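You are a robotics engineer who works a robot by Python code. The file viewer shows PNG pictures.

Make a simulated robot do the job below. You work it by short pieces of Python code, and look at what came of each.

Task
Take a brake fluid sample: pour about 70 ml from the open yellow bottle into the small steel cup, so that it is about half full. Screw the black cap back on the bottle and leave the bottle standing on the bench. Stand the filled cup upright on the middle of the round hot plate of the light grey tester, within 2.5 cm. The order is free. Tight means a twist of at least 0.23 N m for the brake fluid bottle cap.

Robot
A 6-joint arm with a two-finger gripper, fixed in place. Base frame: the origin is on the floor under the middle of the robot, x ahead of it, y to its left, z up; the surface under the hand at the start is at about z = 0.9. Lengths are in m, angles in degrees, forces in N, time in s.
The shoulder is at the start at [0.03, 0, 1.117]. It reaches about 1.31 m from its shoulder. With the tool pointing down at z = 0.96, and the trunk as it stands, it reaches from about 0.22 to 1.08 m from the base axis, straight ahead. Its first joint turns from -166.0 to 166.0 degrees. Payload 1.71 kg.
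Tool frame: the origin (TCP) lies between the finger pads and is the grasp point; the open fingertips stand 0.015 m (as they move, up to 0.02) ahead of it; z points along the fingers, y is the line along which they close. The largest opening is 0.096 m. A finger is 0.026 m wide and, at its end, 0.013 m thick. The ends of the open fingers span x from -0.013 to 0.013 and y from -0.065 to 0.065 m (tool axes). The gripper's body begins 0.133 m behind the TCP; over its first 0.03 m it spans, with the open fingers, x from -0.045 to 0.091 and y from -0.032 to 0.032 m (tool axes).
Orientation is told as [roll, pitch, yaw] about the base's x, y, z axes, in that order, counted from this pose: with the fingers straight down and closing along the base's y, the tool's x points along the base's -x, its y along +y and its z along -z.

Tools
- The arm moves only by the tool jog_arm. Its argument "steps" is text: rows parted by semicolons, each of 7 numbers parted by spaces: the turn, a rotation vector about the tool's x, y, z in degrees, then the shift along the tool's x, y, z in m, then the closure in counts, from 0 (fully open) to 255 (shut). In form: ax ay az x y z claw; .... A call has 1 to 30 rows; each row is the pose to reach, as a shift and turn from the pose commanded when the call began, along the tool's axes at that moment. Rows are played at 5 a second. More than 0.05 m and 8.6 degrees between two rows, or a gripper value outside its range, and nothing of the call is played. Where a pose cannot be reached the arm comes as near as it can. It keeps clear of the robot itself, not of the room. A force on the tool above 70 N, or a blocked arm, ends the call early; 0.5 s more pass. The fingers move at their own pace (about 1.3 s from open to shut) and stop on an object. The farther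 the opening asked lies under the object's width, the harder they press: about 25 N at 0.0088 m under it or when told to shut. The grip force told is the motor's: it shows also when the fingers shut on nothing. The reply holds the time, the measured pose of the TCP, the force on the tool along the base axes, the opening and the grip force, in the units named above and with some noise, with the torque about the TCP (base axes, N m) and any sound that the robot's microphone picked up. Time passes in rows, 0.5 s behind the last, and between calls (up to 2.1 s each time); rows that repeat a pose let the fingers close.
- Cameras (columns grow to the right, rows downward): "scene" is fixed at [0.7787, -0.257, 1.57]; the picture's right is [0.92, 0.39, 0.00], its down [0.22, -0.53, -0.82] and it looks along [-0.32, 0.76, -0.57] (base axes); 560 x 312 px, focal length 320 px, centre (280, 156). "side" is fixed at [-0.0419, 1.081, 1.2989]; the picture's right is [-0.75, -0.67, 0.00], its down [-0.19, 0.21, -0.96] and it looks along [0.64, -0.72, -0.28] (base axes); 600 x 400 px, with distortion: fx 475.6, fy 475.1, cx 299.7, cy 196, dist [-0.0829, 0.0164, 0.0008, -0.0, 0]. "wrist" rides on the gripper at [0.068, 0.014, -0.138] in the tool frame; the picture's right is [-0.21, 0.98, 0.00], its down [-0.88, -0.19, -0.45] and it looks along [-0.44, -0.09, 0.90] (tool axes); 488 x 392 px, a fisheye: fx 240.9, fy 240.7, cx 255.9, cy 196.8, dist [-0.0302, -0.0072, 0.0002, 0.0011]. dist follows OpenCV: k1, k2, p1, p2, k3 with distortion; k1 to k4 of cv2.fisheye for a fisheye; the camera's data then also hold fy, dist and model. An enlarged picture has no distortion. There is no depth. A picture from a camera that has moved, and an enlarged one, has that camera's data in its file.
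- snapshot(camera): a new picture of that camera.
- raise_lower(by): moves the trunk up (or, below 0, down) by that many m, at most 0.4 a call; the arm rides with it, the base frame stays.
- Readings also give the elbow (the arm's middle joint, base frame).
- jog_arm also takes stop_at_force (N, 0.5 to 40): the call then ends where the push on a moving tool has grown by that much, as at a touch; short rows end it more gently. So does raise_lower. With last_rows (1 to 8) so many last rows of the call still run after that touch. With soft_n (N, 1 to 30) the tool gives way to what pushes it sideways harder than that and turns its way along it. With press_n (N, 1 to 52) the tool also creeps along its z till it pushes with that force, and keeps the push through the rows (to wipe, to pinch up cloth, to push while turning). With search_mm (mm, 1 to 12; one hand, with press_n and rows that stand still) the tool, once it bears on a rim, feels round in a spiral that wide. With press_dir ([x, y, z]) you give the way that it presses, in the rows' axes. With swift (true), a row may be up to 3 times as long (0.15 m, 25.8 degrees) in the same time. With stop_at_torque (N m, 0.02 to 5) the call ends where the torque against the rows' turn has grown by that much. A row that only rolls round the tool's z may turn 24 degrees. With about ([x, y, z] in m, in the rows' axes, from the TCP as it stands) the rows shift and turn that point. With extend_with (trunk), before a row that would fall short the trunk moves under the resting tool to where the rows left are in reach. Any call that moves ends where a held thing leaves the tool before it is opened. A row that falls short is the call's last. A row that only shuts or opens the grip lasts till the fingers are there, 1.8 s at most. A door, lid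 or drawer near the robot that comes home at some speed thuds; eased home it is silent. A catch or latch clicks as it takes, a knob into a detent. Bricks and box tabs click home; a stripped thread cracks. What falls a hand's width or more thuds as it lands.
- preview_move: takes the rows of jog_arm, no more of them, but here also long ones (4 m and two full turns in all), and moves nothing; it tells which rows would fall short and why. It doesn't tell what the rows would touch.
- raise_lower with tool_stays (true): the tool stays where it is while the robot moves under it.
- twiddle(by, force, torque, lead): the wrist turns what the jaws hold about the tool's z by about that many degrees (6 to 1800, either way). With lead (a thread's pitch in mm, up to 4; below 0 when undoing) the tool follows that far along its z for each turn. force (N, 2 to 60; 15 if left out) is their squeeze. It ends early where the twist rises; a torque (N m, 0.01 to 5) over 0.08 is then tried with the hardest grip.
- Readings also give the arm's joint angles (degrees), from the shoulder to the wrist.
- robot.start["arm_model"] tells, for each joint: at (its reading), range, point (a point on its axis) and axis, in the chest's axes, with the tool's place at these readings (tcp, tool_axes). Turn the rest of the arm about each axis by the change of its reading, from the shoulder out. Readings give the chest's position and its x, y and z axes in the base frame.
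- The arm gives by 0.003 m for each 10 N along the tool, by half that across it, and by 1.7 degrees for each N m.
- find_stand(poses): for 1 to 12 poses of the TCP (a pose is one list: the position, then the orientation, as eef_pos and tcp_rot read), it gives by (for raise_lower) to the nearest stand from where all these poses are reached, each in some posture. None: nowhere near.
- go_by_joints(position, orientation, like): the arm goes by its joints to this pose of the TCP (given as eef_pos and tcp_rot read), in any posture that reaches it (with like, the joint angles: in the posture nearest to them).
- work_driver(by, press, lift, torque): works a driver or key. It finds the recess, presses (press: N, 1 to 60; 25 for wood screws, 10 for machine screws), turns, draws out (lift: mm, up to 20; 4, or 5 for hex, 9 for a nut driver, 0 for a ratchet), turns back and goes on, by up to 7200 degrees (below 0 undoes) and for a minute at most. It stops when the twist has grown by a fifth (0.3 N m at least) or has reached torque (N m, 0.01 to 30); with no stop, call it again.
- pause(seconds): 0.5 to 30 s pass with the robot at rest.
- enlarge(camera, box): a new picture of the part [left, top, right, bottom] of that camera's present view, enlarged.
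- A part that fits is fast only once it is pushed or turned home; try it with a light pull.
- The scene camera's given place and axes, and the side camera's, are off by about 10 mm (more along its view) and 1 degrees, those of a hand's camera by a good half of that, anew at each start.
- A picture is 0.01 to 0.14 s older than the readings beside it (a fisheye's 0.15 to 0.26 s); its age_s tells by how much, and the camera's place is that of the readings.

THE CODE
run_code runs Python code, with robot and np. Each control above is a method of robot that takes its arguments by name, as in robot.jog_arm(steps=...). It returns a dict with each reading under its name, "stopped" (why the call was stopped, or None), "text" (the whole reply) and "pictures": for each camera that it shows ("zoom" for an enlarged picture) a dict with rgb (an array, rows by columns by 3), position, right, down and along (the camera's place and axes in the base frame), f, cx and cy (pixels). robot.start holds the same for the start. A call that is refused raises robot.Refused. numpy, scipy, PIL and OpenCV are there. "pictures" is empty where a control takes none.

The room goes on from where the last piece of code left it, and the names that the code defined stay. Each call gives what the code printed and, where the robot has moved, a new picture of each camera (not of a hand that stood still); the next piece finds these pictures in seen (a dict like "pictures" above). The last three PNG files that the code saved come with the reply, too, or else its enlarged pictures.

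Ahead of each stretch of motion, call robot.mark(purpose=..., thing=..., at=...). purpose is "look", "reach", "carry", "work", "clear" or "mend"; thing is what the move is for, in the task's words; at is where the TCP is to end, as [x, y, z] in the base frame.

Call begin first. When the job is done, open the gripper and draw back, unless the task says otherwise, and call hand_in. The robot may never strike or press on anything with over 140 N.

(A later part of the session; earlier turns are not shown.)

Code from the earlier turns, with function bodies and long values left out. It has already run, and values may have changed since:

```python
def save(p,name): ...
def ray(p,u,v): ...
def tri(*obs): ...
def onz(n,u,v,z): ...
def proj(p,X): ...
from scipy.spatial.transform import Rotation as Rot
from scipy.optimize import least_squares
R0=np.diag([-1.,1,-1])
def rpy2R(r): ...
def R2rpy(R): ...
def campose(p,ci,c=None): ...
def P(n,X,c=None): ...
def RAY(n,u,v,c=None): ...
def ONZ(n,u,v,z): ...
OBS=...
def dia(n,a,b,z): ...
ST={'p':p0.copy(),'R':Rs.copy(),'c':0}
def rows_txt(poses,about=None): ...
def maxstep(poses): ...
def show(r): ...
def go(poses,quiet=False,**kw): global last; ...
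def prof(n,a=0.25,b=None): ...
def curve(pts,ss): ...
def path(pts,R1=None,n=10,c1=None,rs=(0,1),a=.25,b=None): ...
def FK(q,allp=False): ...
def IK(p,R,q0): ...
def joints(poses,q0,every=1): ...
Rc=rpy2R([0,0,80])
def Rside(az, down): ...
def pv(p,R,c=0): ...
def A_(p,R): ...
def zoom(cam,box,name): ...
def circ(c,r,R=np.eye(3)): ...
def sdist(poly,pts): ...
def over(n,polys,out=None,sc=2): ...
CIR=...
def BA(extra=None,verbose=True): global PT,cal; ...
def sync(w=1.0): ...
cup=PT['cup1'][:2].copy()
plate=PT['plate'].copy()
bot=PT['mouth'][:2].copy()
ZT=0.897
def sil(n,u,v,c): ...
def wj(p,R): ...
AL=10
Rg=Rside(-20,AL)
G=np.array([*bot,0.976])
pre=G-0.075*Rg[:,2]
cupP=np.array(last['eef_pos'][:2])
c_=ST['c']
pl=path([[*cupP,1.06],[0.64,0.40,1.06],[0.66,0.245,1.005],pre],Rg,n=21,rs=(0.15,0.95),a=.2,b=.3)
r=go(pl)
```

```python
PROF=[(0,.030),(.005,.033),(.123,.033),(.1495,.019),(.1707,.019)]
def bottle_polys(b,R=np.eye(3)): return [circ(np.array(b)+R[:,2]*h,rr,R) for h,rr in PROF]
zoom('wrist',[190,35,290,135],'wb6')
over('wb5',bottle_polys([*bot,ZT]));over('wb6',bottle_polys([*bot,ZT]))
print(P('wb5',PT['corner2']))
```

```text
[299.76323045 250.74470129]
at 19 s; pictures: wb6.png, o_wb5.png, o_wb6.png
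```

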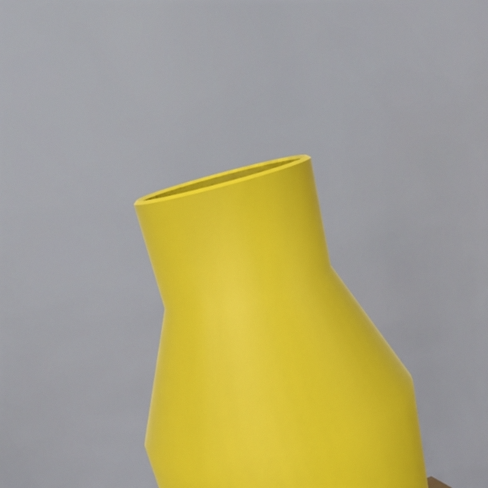

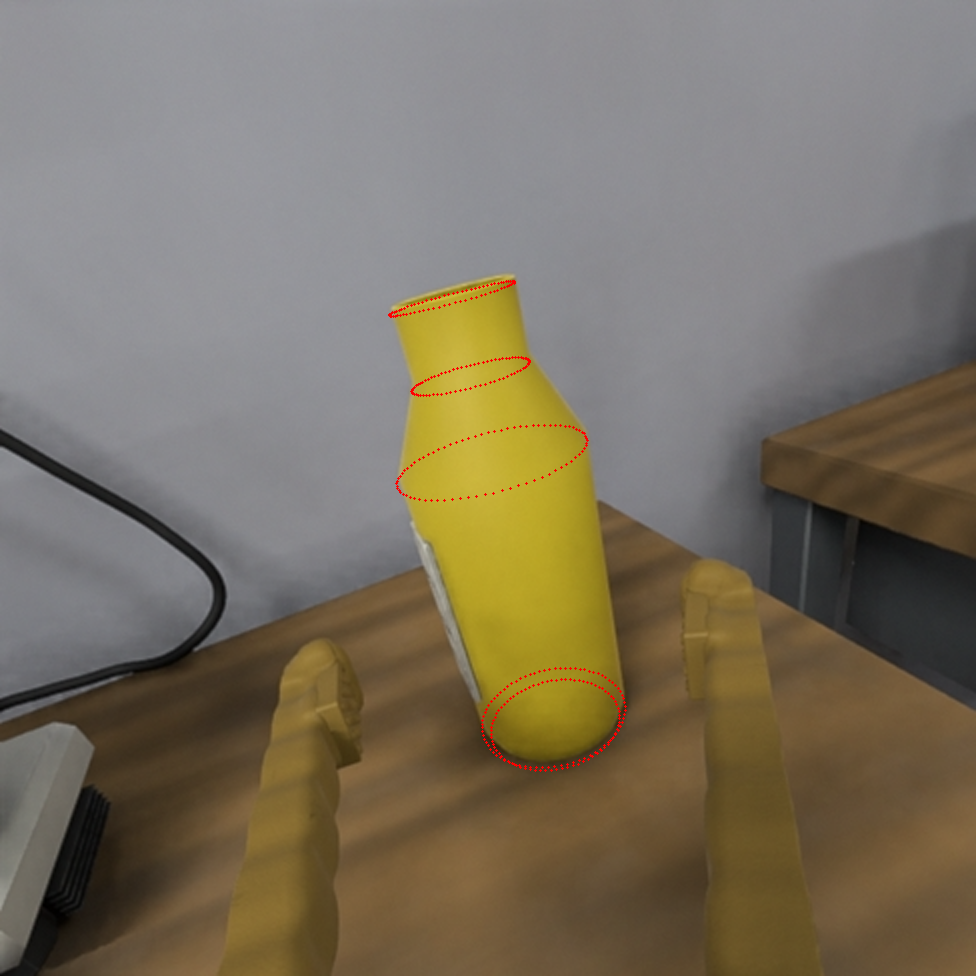

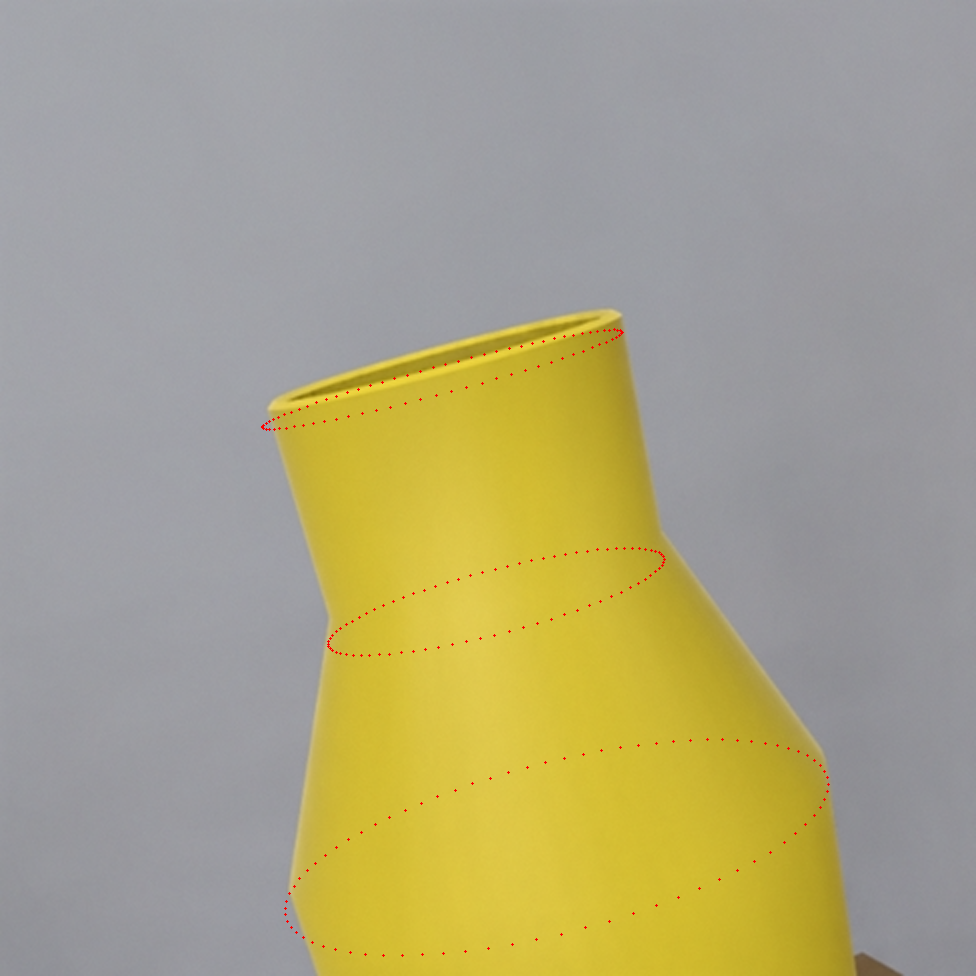

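```python
OBS['mouth'].append(('wb6',223,180));OBS['corner2'].append(('wb5',300,251))
CIR['cup2']=dict(x0=[.667,.549,.978,.03],obs={'wc4':CIR['cup1']['obs']['wc3'],'sc5':[(239,150),(368,139),(310,122),(297,168)],'cc5':[(225,87),(350,98),(280,56),(294,129)]})
ex=lambda pts,c:[(pts['cup2'][3]-pts['cup1'][3])/.0001]
o=BA(ex)
bot=PT['mouth'][:2].copy();sync()
G=np.array([*bot,0.976])
robot.mark(purpose='reach',thing='yellow bottle',at=G.round(4).tolist())
pl=path([G],Rg,n=6,a=.4);print(maxstep(pl))
r=go(pl+[(G,Rg,130)])
zoom('wrist',[90,5,390,330],'wb7');zoom('side',[250,148,330,230],'sb7');zoom('scene',[320,225,420,312],'cb7')
```

```text
cost 37.13638125930804 140
[[ 0.2 -9.4  3.1]
 [ 0.1 -0.7  3.6]
 [ 1.9  1.  -5.5]] [[ 0.69  0.41  0.3 ]
 [ 0.03  0.26 -1.23]
 [-0.16 -0.2   0.47]]
mouth [0.8088 0.1884 1.0682] [1.3 0.5 0.7]
cap [0.42   0.4214 0.9134] [0.7 0.8 1. ]
plate [0.6694 0.5507 0.9173] [0.9 0.8 0.9]
corner [0.3231 0.0556 0.8976] [0.8 0.9 1.4]
red [0.7556 0.4847 1.0083] [1.  1.1 1.1]
green [0.7557 0.5598 1.0081] [1.  1.1 1.1]
corner2 [1.0143 0.0541 0.8978] [3.1 1.5 1.7]
cup1 [0.5313 0.7493 0.9588 0.0297] [0.6 0.6 0.8 0.1]
cup0 [0.5014 0.8243 0.9588 0.0298] [0.7 0.7 0.8 0.1]
cup2 [0.6667 0.55   0.978  0.0297] [0.6 0.6 0.7 0.1]
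(np.float64(0.0174), np.float64(0.06))
clock: 21.4
eef_pos: [0.809, 0.1867, 0.9767]
tcp_rot: [0.0, 80.2, 160.1]
force: [1.9, -0.1, 1.6]
torque: [-0.04, -0.02, 0.01]
grip_width: 0.066
gripper_force: 25.2
joint angles: [-27.1, 45.4, 0.0, 162.4, -77.8, 47.5, -98.0]
elbow: [0.3463, 0.1622, 1.4637]
joints allow a turn about the tool's z of: [270.0, -70.0]
trunk travel left (down, up): [-0.284, 0.106]
chest position: [0.0186, -0.0005, 1.1169]
chest axes: [[0.9999, 0.0, -0.0158], [0.0, 1.0, 0.0], [0.0158, 0.0, 0.9999]]
at 21 s; pictures: scene, wrist, side, wb7.png, sb7.png, cb7.png
```

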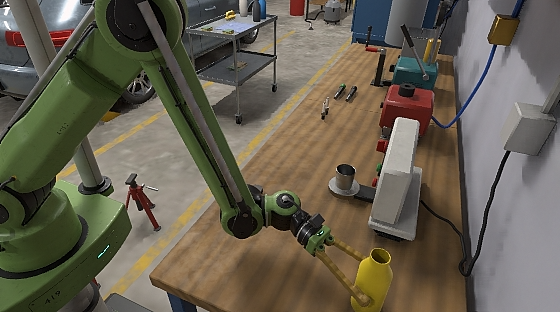

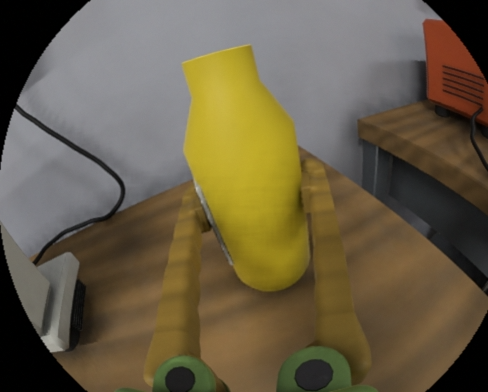

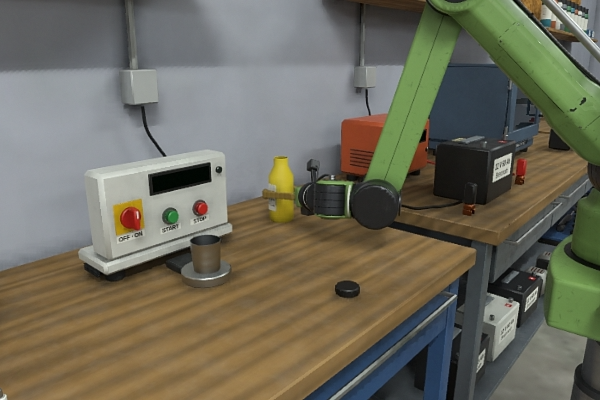

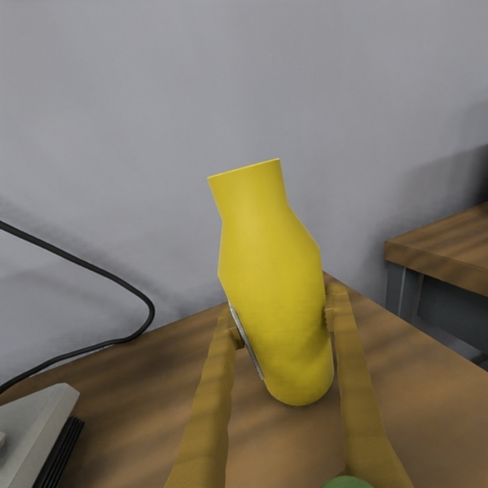

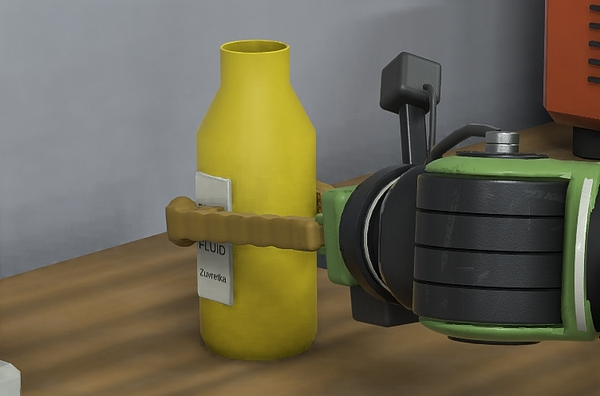

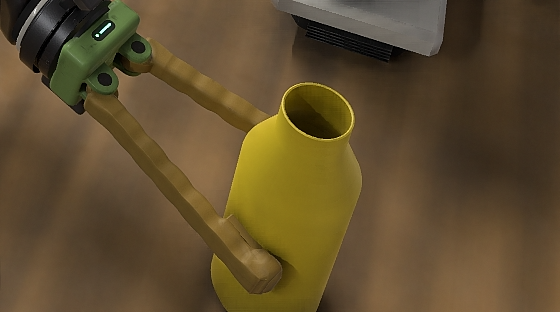

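```python
def TRI(*obs):
    A=np.zeros((3,3));b=np.zeros(3);rs=[]
    for n,u,v in obs:
        o,d=RAY(n,u,v);M=np.eye(3)-np.outer(d,d);A+=M;b+=M@o;rs.append((o,M))
    x=np.linalg.solve(A,b);return x,[round(float(np.linalg.norm(M@(x-o))),4) for o,M in rs]
m,e=TRI(('sb7',255,46),('cb7',318,111),('wb7',243,168));print(m,e)
ZT=0.8975
pg=np.array(last['eef_pos']);Rgm=rpy2R(last['tcp_rot'])
Mt=Rgm.T@(m-pg);At=Rgm.T@np.array([0,0,1.]);print('mouth in tool',Mt,At)
Ft=np.cross(At,[0,1,0]);Ft/=np.linalg.norm(Ft);Lt=Mt+0.018*Ft;print('lip',Lt,Ft)
# volume the bottle can hold at a tilt
hs=np.arange(.003,.1707,.0005)+.00025;ri=np.interp(hs,*zip(*PROF))-.0015
def cap_at(t):
    t=np.radians(t);x0=.0175-(.1707-hs)/np.tan(t);a=np.clip(x0/ri,-1,1)
    return 1e6*.0005*np.sum(ri**2*(np.arccos(a)-a*np.sqrt(1-a*a)))
print([(t,round(cap_at(t))) for t in (1,30,40,45,50,55,60,62,64,66,68,70,72,74,76,78,80,82,84,86,88,90)])
C=PT['cup2'][:3].copy();AZ=-10;H=np.array([np.cos(np.radians(AZ)),np.sin(np.radians(AZ)),0])
def lip_off(t): return np.interp(t,[35,50,60,70,80,95],[-.02,-.013,-.010,-.010,-.010,-.010]),np.interp(t,[35,45,55,60,65,70,80,95],[.085,.063,.040,.029,.024,.020,.015,.012])
def pour_pose(t):
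    R=Rside(AZ,AL+t);a,b=lip_off(t);return (C+a*H+[0,0,b]-R@Lt,R,130)
def clear(t):
    p,R,_=pour_pose(t);A=R@At;b=p+R@Mt-A*.1707
    hh=np.linspace(0,.1707,200);rr=np.interp(hh,*zip(*PROF));F=R@Ft
    X=b+np.outer(hh,A)+np.outer(rr,F);rim=C-.03*H
    return round(np.linalg.norm(X-rim,axis=1).min(),4),round(X[:,2].min()-ZT,4)
for t in (35,45,50,55,60,65,70,75,80,90): print(t,pour_pose(t)[0].round(3),clear(t),wj(*pour_pose(t)[:2]))
sync()
p35,R35,_=pour_pose(35)
pl=path([pg+[-.003,0,.05],[0.60,0.33,1.03],p35],R35,n=20,rs=(.15,1),a=.35)
print(maxstep(pl),robot.preview_move(steps=rows_txt(pl+[pour_pose(t) for t in (45,55,60,70,80,90)]))['text'])
for p,R,c in pl: print(p.round(3),*wj(p,R),'bottom',(p+R@(Mt-.1707*At+.033*Ft)).round(3))
```

```text
[0.80855974 0.1865604  1.06849923] [0.0003, 0.0003, 0.0005]
mouth in tool [ 0.09039731  0.00028112 -0.0159862 ] [ 9.85407898e-01 -2.77555756e-17 -1.70209499e-01]
lip [0.09346108 0.00028112 0.00175114] [ 0.1702095 -0.         0.9854079]
[(1, 445), (30, 436), (40, 431), (45, 426), (50, 418), (55, 407), (60, 392), (62, 384), (64, 375), (66, 365), (68, 352), (70, 337), (72, 319), (74, 296), (76, 269), (78, 240), (80, 210), (82, 180), (84, 150), (86, 121), (88, 93), (90, 67)]
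35 [0.581 0.565 0.998] (np.float64(0.0258), np.float64(0.0191)) (array([0.405, 0.596, 1.176]), array([ -58.,  -43.,   75., -106.]))
45 [0.575 0.566 0.989] (np.float64(0.0194), np.float64(0.0147)) (array([0.433, 0.592, 1.195]), array([ -56.,  -33.,   76., -110.]))
50 [0.573 0.567 0.984] (np.float64(0.0138), np.float64(0.0135)) (array([0.449, 0.589, 1.203]), array([ -55.,  -28.,   78., -112.]))
55 [0.571 0.567 0.98 ] (np.float64(0.011), np.float64(0.0132)) (array([0.466, 0.586, 1.208]), array([ -53.,  -23.,   79., -114.]))
60 [0.57  0.567 0.977] (np.float64(0.0076), np.float64(0.0141)) (array([0.485, 0.582, 1.213]), array([ -52.,  -18.,   81., -116.]))
65 [0.568 0.568 0.979] (np.float64(0.0077), np.float64(0.0214)) (array([0.503, 0.579, 1.223]), array([ -51.,  -13.,   83., -118.]))
70 [0.566 0.568 0.983] (np.float64(0.0077), np.float64(0.0303)) (array([0.523, 0.576, 1.232]), array([ -49.,   -9.,   85., -120.]))
75 [0.565 0.568 0.989] (np.float64(0.0083), np.float64(0.0412)) (array([0.543, 0.572, 1.24 ]), array([ -48.,   -4.,   87., -122.]))
80 [0.565 0.568 0.995] (np.float64(0.0087), np.float64(0.0525)) (array([0.565, 0.568, 1.247]), array([ -47.,    0.,   90., -123.]))
90 [0.567 0.568 1.009] (np.float64(0.0113), np.float64(0.0787)) (array([0.61 , 0.56 , 1.257]), array([ -44.,    8.,   96., -126.]))
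(np.float64(0.033), np.float64(2.51)) every row is in reach
[0.809 0.187 0.98 ] [0.575 0.271 1.023] [-27. -77.  47. -99.] bottom [0.839 0.175 0.901]
[0.806 0.188 0.991] [0.572 0.273 1.034] [-27. -77.  47. -99.] bottom [0.836 0.177 0.912]
[0.796 0.194 1.004] [0.563 0.279 1.047] [-28. -77.  48. -99.] bottom [0.827 0.183 0.925]
[0.78  0.206 1.015] [0.546 0.289 1.061] [-29. -76.  50. -99.] bottom [0.809 0.194 0.936]
[0.757 0.221 1.023] [0.525 0.302 1.075] [ -31.  -75.   52. -100.] bottom [0.785 0.21  0.943]
[0.732 0.238 1.027] [0.501 0.317 1.088] [ -34.  -73.   54. -101.] bottom [0.757 0.229 0.946]
[0.705 0.257 1.028] [0.476 0.332 1.1  ] [ -37.  -70.   57. -102.] bottom [0.727 0.249 0.946]
[0.68  0.278 1.028] [0.452 0.35  1.11 ] [ -40.  -68.   59. -102.] bottom [0.698 0.271 0.945]
[0.658 0.303 1.027] [0.434 0.371 1.119] [ -43.  -66.   62. -103.] bottom [0.673 0.297 0.943]
[0.64  0.33  1.025] [0.419 0.395 1.127] [ -46.  -63.   64. -103.] bottom [0.652 0.325 0.941]
[0.626 0.36  1.023] [0.408 0.421 1.134] [ -48.  -61.   67. -103.] bottom [0.634 0.356 0.938]
[0.614 0.39  1.02 ] [0.4   0.448 1.14 ] [ -50.  -59.   69. -103.] bottom [0.619 0.388 0.934]
[0.604 0.422 1.016] [0.395 0.475 1.146] [ -53.  -57.   70. -103.] bottom [0.606 0.42  0.931]
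[0.597 0.453 1.013] [0.392 0.503 1.151] [ -54.  -55.   72. -103.] bottom [0.595 0.452 0.927]
[0.591 0.484 1.009] [0.392 0.529 1.157] [ -56.  -52.   73. -104.] bottom [0.585 0.484 0.924]
[0.587 0.511 1.005] [0.393 0.553 1.162] [ -57.  -50.   74. -104.] bottom [0.578 0.512 0.92 ]
[0.584 0.534 1.002] [0.397 0.572 1.167] [ -57.  -47.   74. -105.] bottom [0.571 0.536 0.918]
[0.582 0.551 1.   ] [0.401 0.585 1.172] [ -58.  -45.   74. -105.] bottom [0.566 0.553 0.916]
[0.581 0.562 0.999] [0.404 0.594 1.175] [ -58.  -43.   75. -106.] bottom [0.563 0.565 0.915]
[0.581 0.565 0.998] [0.405 0.596 1.176] [ -58.  -43.   75. -106.] bottom [0.562 0.568 0.915]
at 21 s; pictures: scene, wrist, side
```

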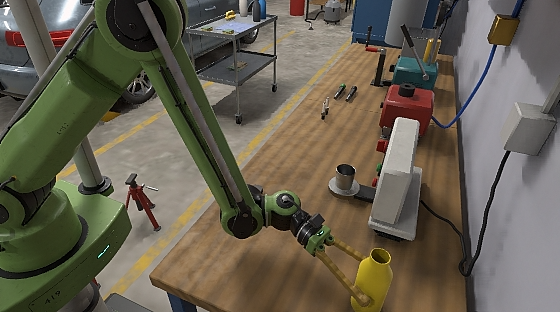

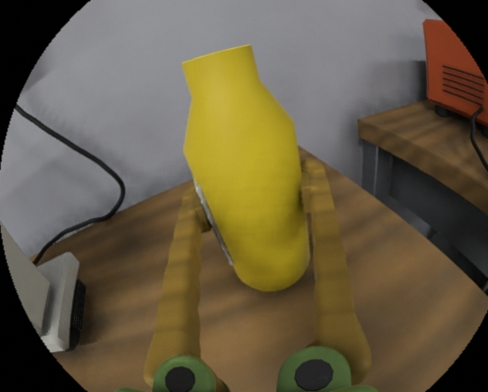

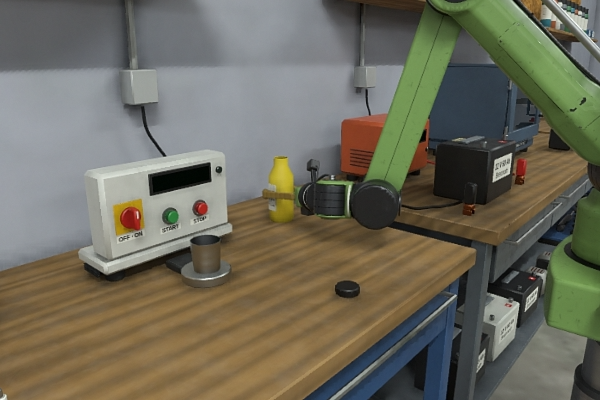

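```python
robot.mark(purpose='carry',thing='yellow bottle',at=p35.round(4).tolist())
r=go(pl+[pl[-1]]*4)
zoom('wrist',[90,5,390,330],'wb8');zoom('side',[170,165,310,310],'sb8');zoom('scene',[285,120,385,205],'cb8')
```

```text
clock: 26.3
eef_pos: [0.5818, 0.5666, 1.0004]
tcp_rot: [-0.2, 45.0, 169.9]
force: [-0.9, -0.2, -3.8]
mean force: [-0.29, 0.03, -3.06]
torque: [-0.03, -0.08, 0.01]
grip_width: 0.066
gripper_force: 24.8
joint angles: [-59.0, 34.9, 0.0, 137.8, -43.8, 74.8, -104.8]
elbow: [0.1788, 0.2457, 1.526]
joints allow a turn about the tool's z of: [270.0, -60.0]
trunk travel left (down, up): [-0.284, 0.106]
chest position: [0.0186, -0.0003, 1.1169]
chest axes: [[0.9999, 0.0, -0.0158], [0.0, 1.0, -0.0003], [0.0158, 0.0003, 0.9999]]
at 26 s; pictures: scene, wrist, side, wb8.png, sb8.png, cb8.png
```

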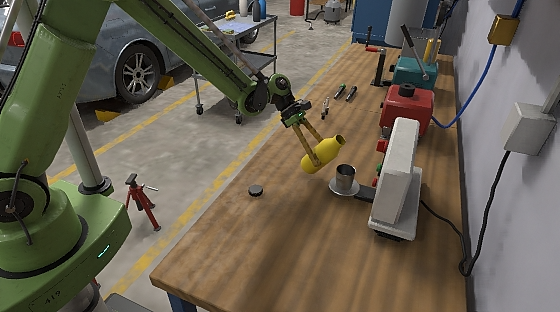

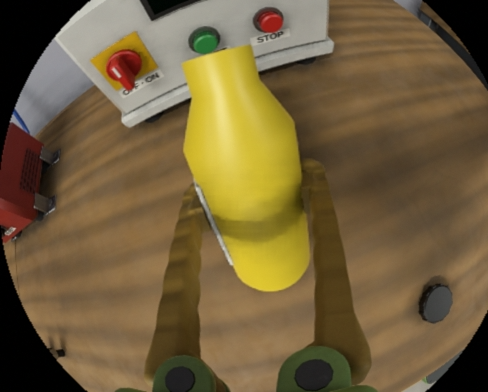

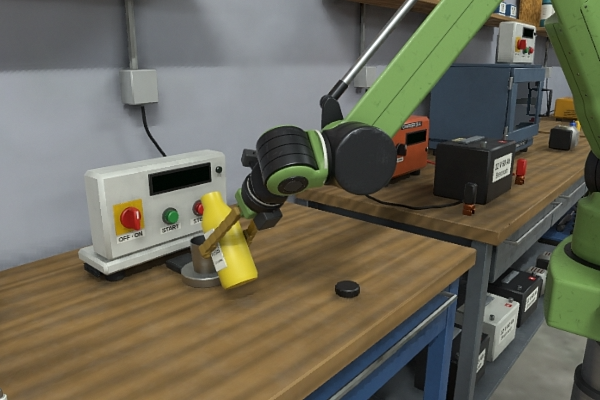

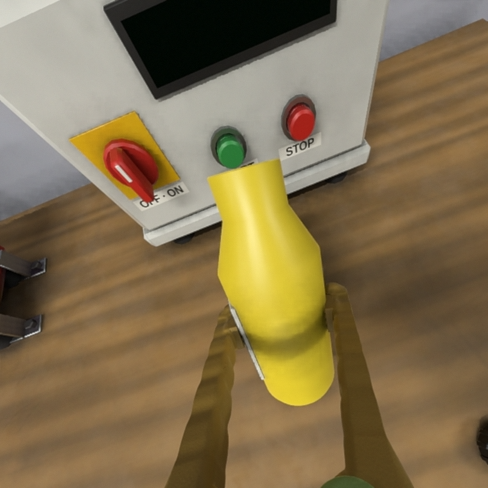

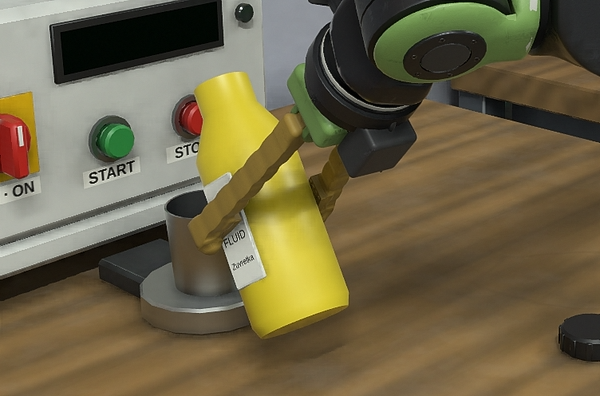

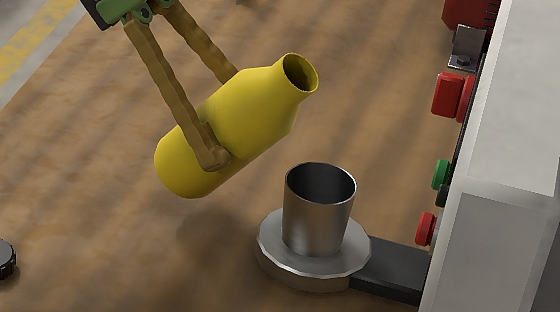

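```python
sync(.7)
def tilt(t0,t1,n,hold=0,a=.3,b=.4):
    pl=[pour_pose(t0+(t1-t0)*u) for u in prof(n,a,b)]
    r=go(pl+[pl[-1]]*hold,quiet=True)
    print('tilt',t1,'t',r['clock'],'err',(np.array(r['eef_pos'])-pl[-1][0]).round(4),r['tcp_rot'],'F',r.get('mean force'),r['force'],'T',r['torque'],r['stopped'],[l for l in r['text'].split('\n') if 'sound' in l or 'heard' in l])
    return r
k_=[9]
def look():
    k=k_[0];k_[0]+=1
    zoom('wrist',[150,0,280,100],'wq%d'%k);zoom('side',[175,205,265,295],'sq%d'%k);zoom('scene',[322,148,368,196],'cq%d'%k);print('k',k)
robot.mark(purpose='work',thing='pour brake fluid from the yellow bottle into the steel cup',at=pour_pose(80)[0].round(4).tolist())
r=tilt(35,66,12,hold=7);look()
```

```text
tilt 66 t 30.2 err [ 0.0003  0.0019 -0.0004] [-0.1, 13.8, 170.0] F [0.35, -0.02, -3.36] [-0.9, -0.7, -3.8] T [0.01, -0.07, 0.01] None []
k 9
at 30 s; pictures: scene, wrist, side, wq9.png, sq9.png, cq9.png
```

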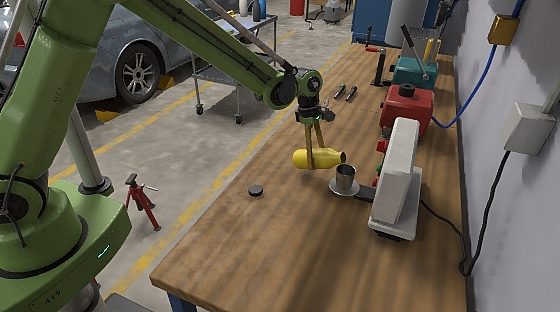

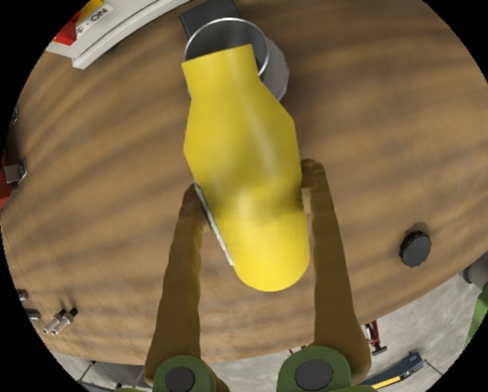

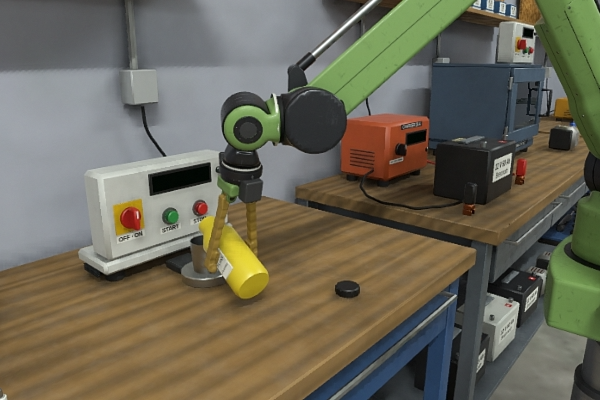

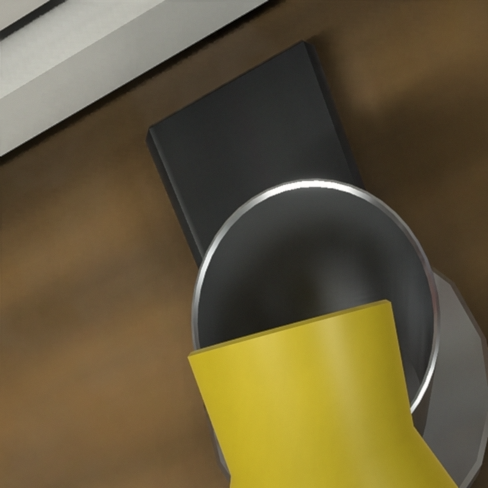

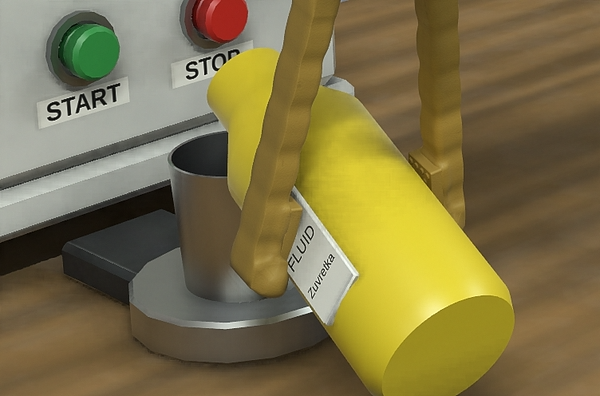

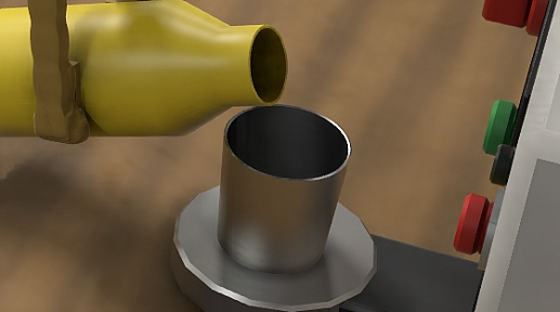

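```python
r=tilt(66,71,5,hold=3);look()
```

```text
tilt 71 t 31.9 err [ 0.0009  0.0001 -0.0002] [0.1, 8.9, 170.1] F [-0.09, -0.7, -3.23] [-0.3, 0.3, -3.0] T [-0.01, -0.03, -0.04] None []
k 10
at 32 s; pictures: scene, wrist, side, wq10.png, sq10.png, cq10.png
```

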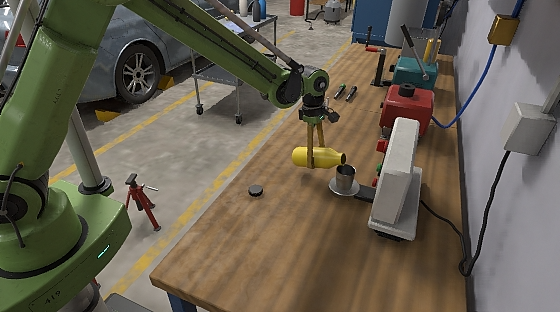

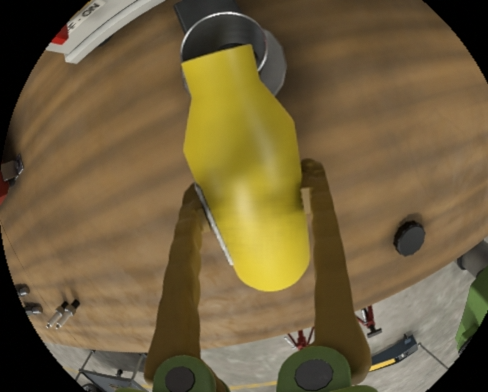

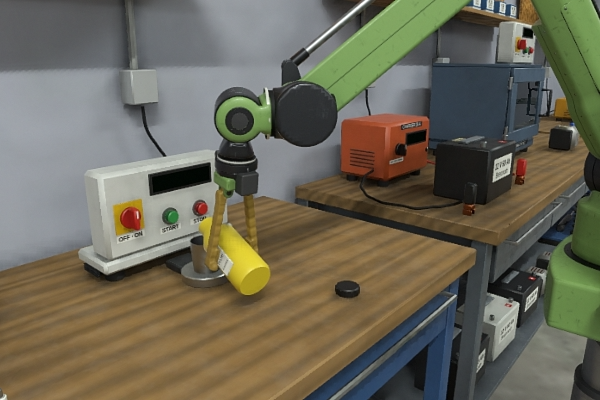

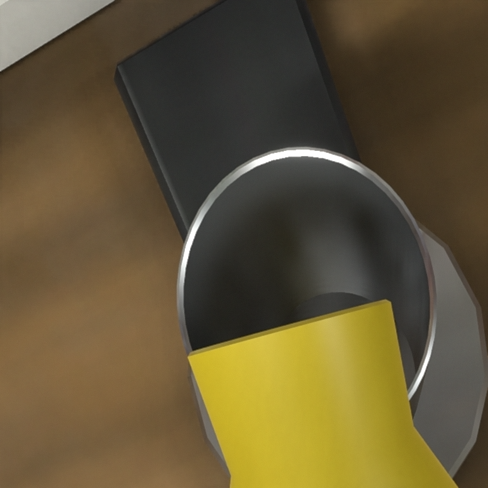

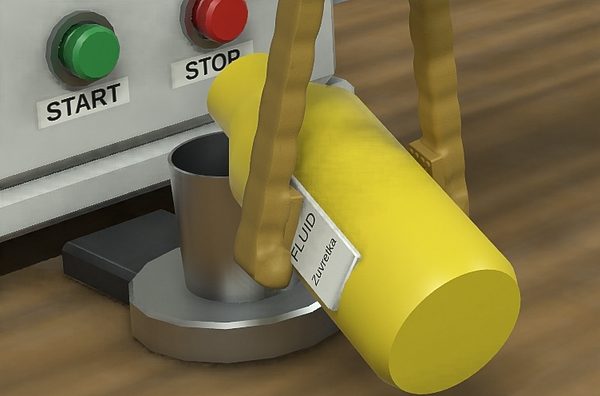

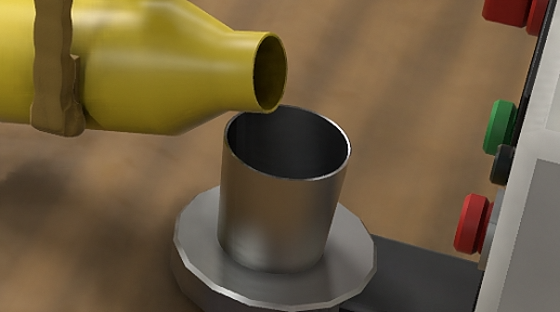

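```python
r=tilt(71,74,4,hold=3);look()
```

```text
tilt 74 t 33.7 err [-0.0002  0.0006 -0.001 ] [0.0, 5.8, 170.1] F [0.16, 0.03, -3.13] [0.4, 0.8, -3.3] T [-0.03, -0.05, -0.01] None []
k 11
at 34 s; pictures: scene, wrist, side, wq11.png, sq11.png, cq11.png
```

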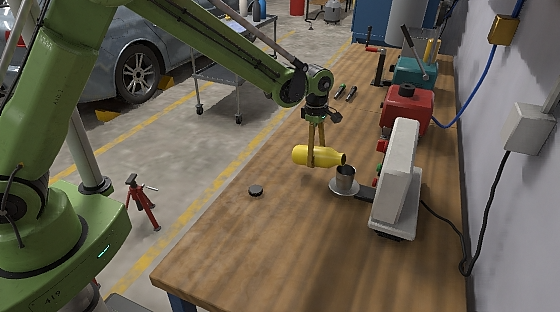

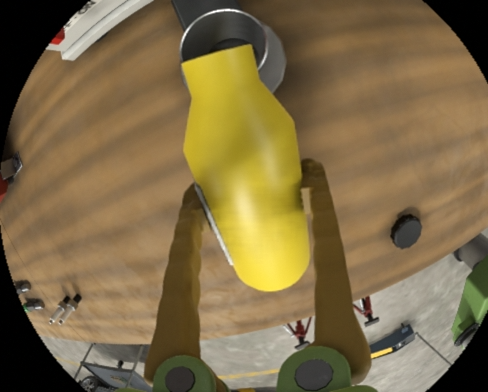

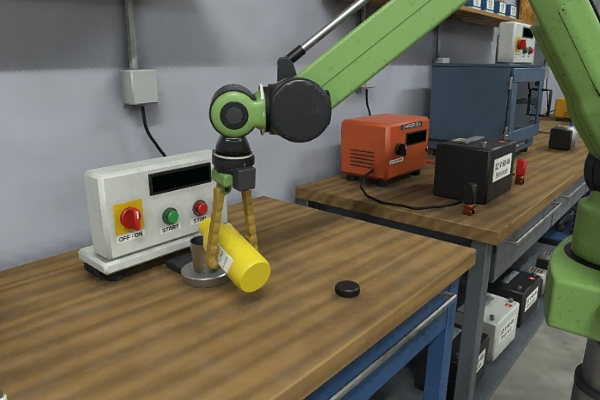

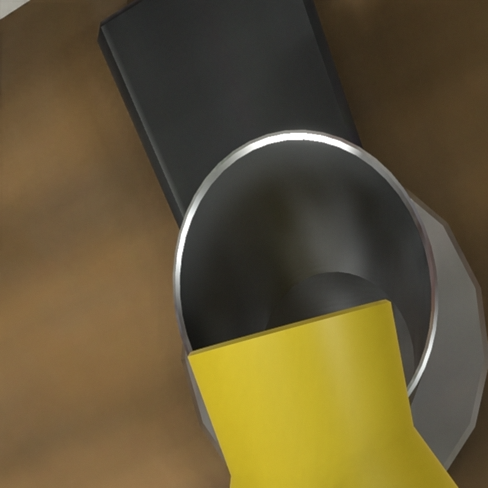

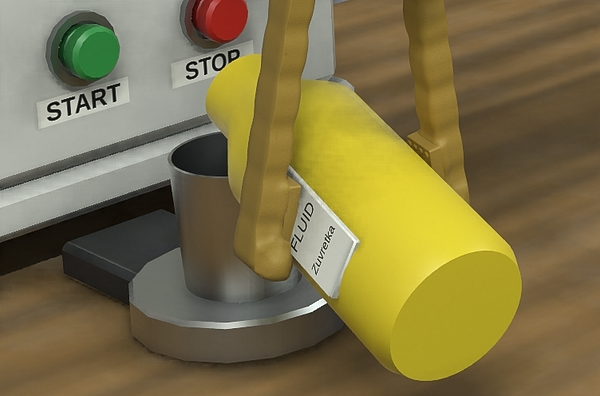

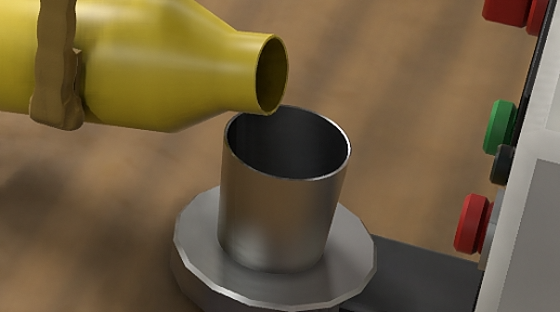

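```python
r=tilt(74,77,4,hold=3);look()
```

```text
tilt 77 t 35.5 err [0.0013 0.0001 0.001 ] [0.0, 2.7, 170.1] F [-0.61, 0.11, -3.27] [-0.1, -0.2, -3.5] T [0.01, -0.07, 0.01] None []
k 12
at 36 s; pictures: scene, wrist, side, wq12.png, sq12.png, cq12.png
```

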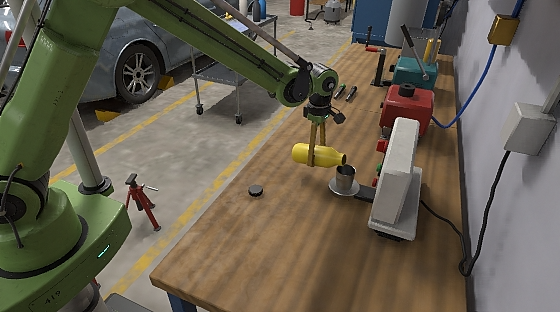

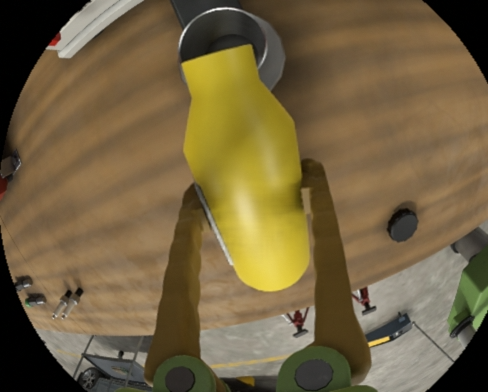

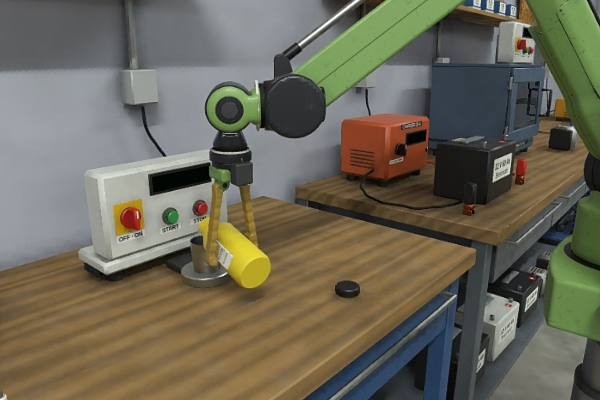

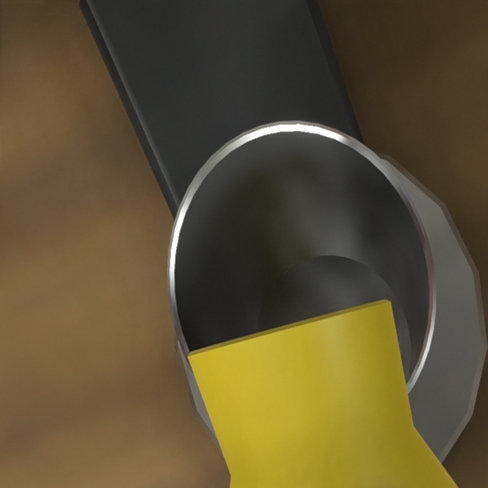

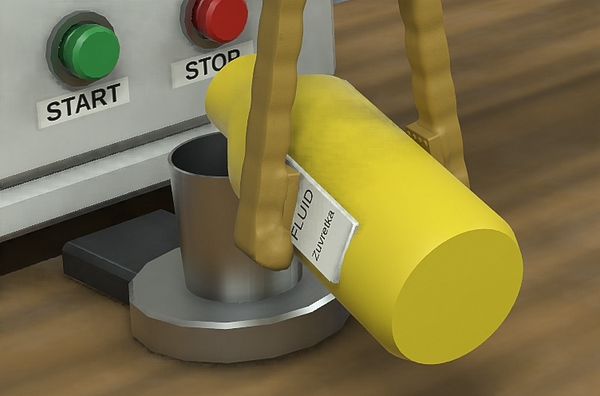

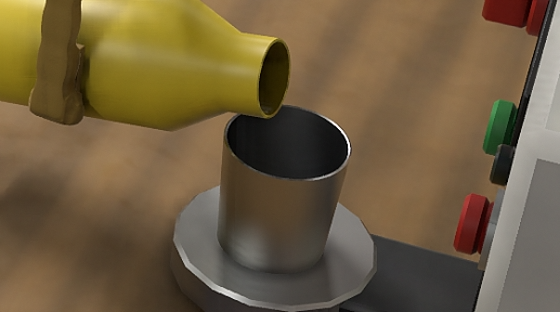

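```python
r=tilt(77,79,3,hold=4);look()
```

```text
tilt 79 t 37.6 err [ 0.0003 -0.0005  0.0001] [0.0, 0.9, 170.1] F [0.12, 0.1, -3.28] [0.0, 0.5, -4.3] T [0.0, -0.04, 0.02] None []
k 13
at 38 s; pictures: scene, wrist, side, wq13.png, sq13.png, cq13.png
```

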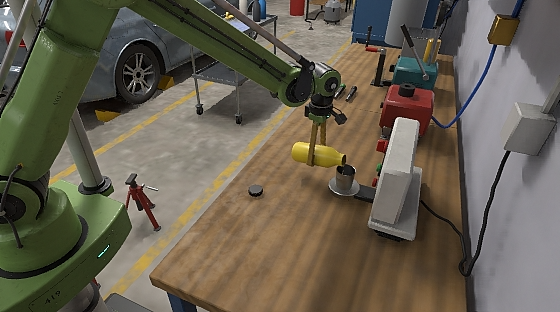

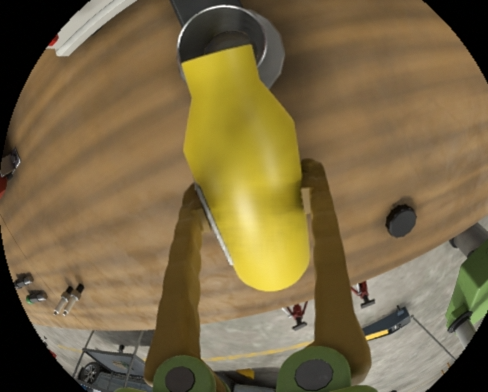

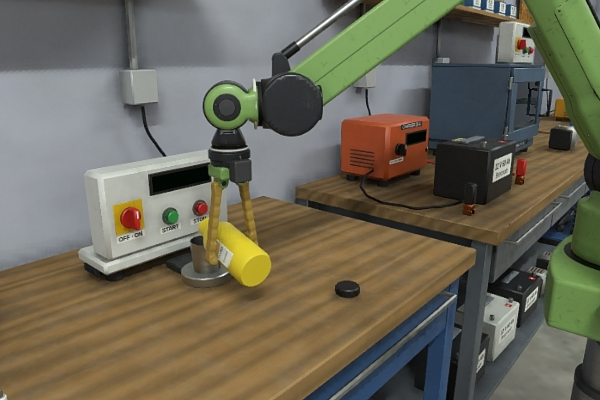

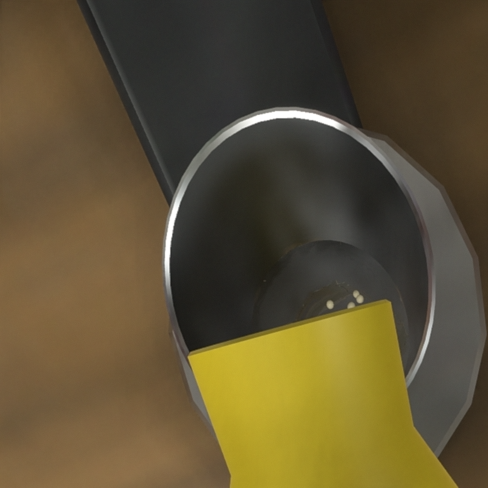

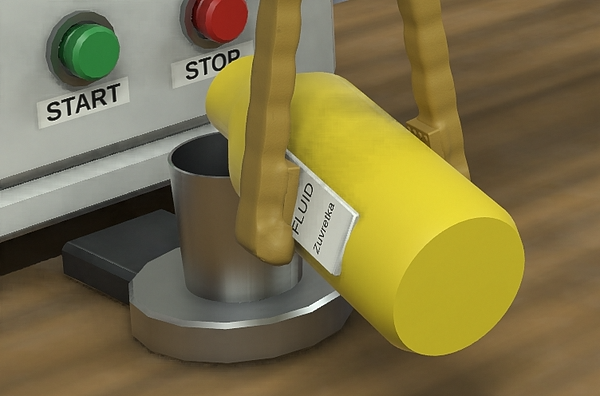

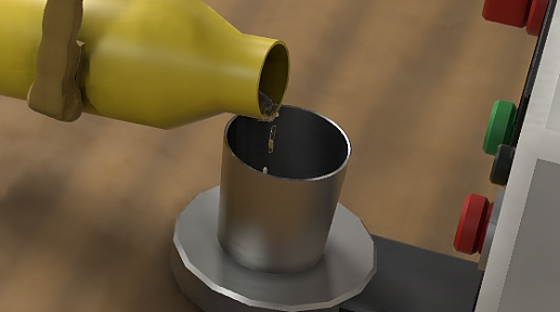

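```python
r=tilt(79,81.5,5,hold=7);look()
```

```text
tilt 81.5 t 42.9 err [-0.0006 -0.0001 -0.0003] [-0.1, -1.5, 170.0] F [-0.11, 0.16, -2.88] [0.6, -0.1, -3.7] T [-0.02, -0.01, -0.01] None []
k 14
at 44 s; pictures: scene, wrist, side, wq14.png, sq14.png, cq14.png
```

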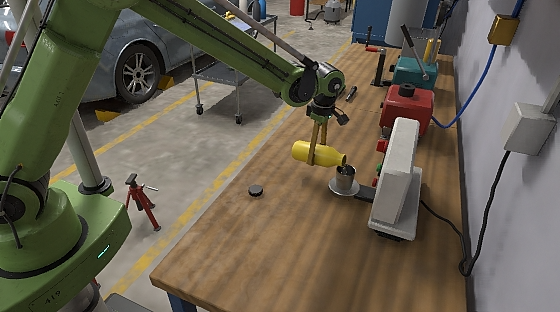

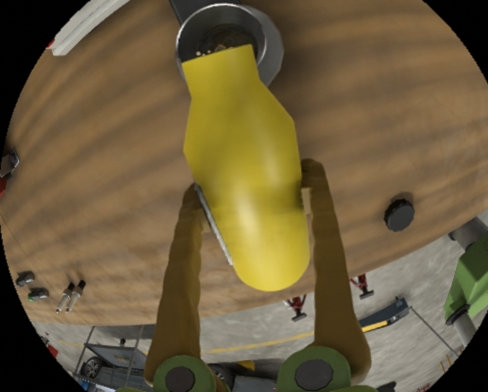

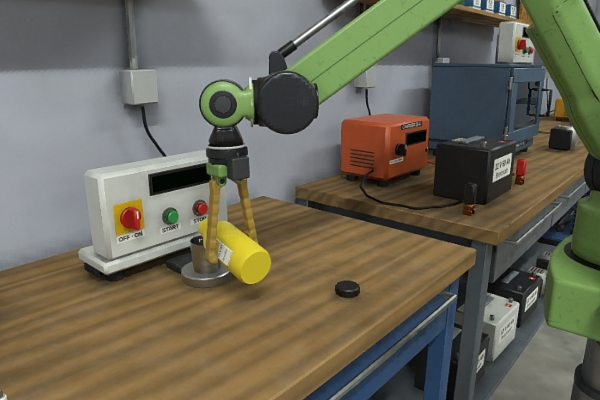

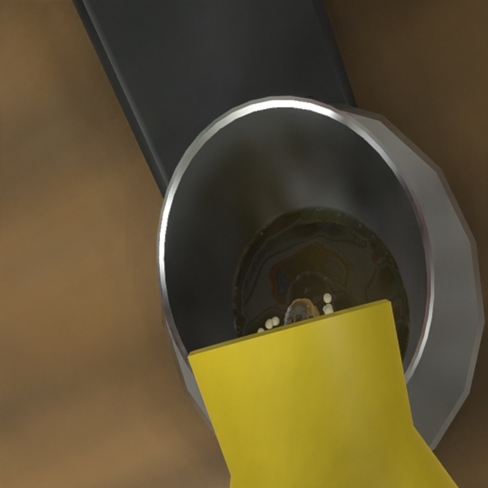

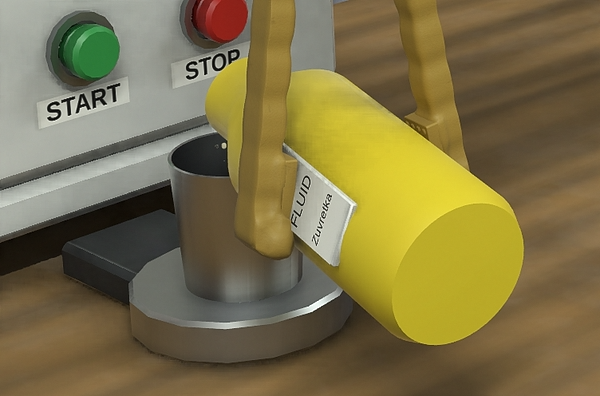

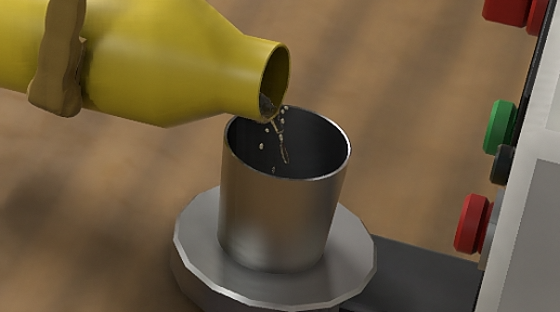

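```python
def fitrim(n,e):
    o=least_squares(lambda x:sdist(P(n,circ([*x[:2],C[2]+x[2]],.0297)),e),[C[0],C[1],0],x_scale=.01);return np.array([*o.x[:2],C[2]+o.x[2]]),o.fun.round(1)
c12,e=fitrim('wq12',[(291,121),(168,280),(437,287),(200,170),(385,162),(415,393),(186,352)]);print(c12,e)
o=least_squares(lambda x:sdist(P('wq12',circ(c12-[0,0,x[0]],x[1])),[(328,255),(283,275),(259,320),(375,273),(409,340)]),[.058,.024],x_scale=.01);print('bottom',o.x,o.fun.round(1))
DEP,RB=o.x;RT=.0283
def vol(d):
    h=DEP-d;r1=RB+(RT-RB)*h/DEP;return 1e6*np.pi*h*(RB**2+RB*r1+r1**2)/3
def lev(c,d): return circ(c-[0,0,d],RT+(RB-RT)*d/DEP)
print('full',vol(0),[(d,round(vol(d))) for d in (.02,.022,.024,.026,.028,.03,.035,.04)])
c14,e=fitrim('wq14',[(283,96),(157,255),(435,272),(192,145),(380,140),(411,385),(183,350)]);print(c14,e)
o=least_squares(lambda x:sdist(P('wq14',lev(c14,x[0])),[(316,206),(262,230),(234,300),(370,229),(410,320)]),[.04],x_scale=.01);print(o.x,o.fun.round(1),vol(o.x[0]))
look()
```

```text
[0.66542838 0.55016529 0.97951121] [ 0.1  0.6 -1.6  1.2 -0.7  2.3 -2.2]
bottom [0.05438453 0.023241  ] [ 0.3 -0.1  0.  -0.3  0.1]
full 113.83173987171519 [(0.02, 67), (0.022, 62), (0.024, 58), (0.026, 54), (0.028, 50), (0.03, 46), (0.035, 36), (0.04, 26)]
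[0.66593305 0.55032406 0.98053044] [ 0.2  1.4 -1.3  0.5 -0.7  2.  -2.5]
[0.04253645] [ 0.2  0.   0.1 -0.7  0.9] 21.07364859884049
k 15
at 46 s; pictures: wq15.png, sq15.png, cq15.png
```

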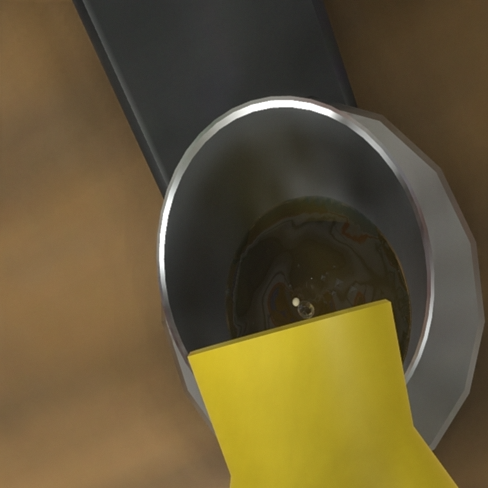

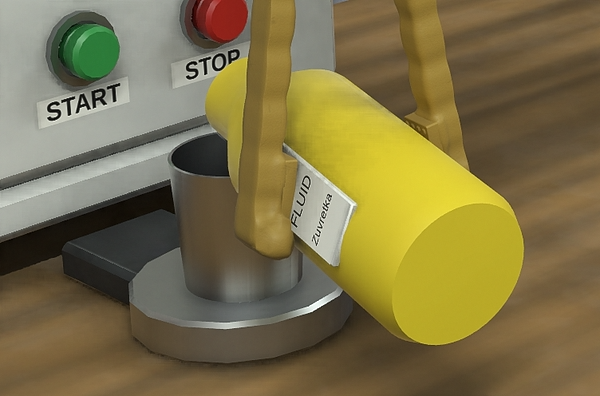

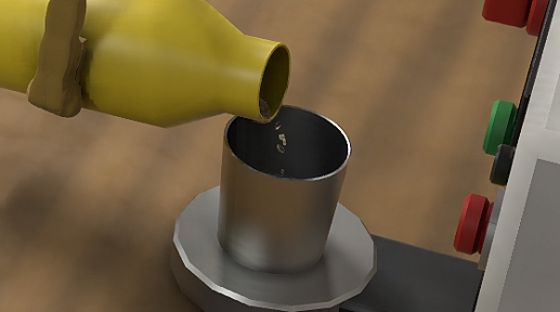

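```python
def fitrim2(n,e,c0):
    o=least_squares(lambda x:sdist(P(n,circ(x,.0297)),e),c0[:3],x_scale=.01);return o.x
ca=fitrim2('wc1',CIR['cup1']['obs']['wc1'],PT['cup1']);cb_=fitrim2('wc4',CIR['cup1']['obs']['wc3'],PT['cup2']);print(ca,cb_)
ea=[(250,262),(270,203),(325,179),(282,337),(345,366),(380,362)];eb=[(258,309),(215,289),(303,288),(319,262)];ec=[(328,255),(283,275),(259,320),(375,273),(409,340)]
o=least_squares(lambda x:np.r_[sdist(P('wc1',circ(ca-[0,0,x[0]],x[1])),ea),sdist(P('wc4',circ(cb_-[0,0,x[0]],x[1])),eb),sdist(P('wq12',circ(c12-[0,0,x[0]],x[1])),ec)],[.058,.024],x_scale=.01);print(o.x,o.fun.round(1))
DEP,RB=o.x
o=least_squares(lambda x:sdist(P('wc1',circ(ca,x[0])),[(145,262),(256,140),(296,422),(408,302)]),[.028],x_scale=.01);print(o.x,o.fun.round(1));RT=o.x[0]
print('full',vol(0),[(d,round(vol(d))) for d in (.018,.02,.022,.024,.026,.028,.03,.035,.04)])
o=least_squares(lambda x:sdist(P('wq15',lev(c14,x[0])),[(313,196),(258,220),(226,300),(370,220),(411,310)]),[.04],x_scale=.01);print(o.x,o.fun.round(1),vol(o.x[0]))
look()
```

```text
[0.53106067 0.74924194 0.95947561] [0.66672416 0.55024004 0.97708871]
[0.05892635 0.02440166] [ 0.4  1.  -0.9 -0.2  0.5  4.   0.7 -1.9 -2.  -0.3  0.8  0.8  0.2 -1.5
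 -3.3]
[0.02823696] [-0.5 -0.2 -0.   0.8]
full 128.46243777296363 [(0.018, 85), (0.02, 81), (0.022, 76), (0.024, 72), (0.026, 67), (0.028, 63), (0.03, 58), (0.035, 48), (0.04, 37)]
[0.03998738] [ 0.4  0.5  1.  -1.6 -2.7] 37.24765785531144
k 16
at 49 s; pictures: wq16.png, sq16.png, cq16.png
```

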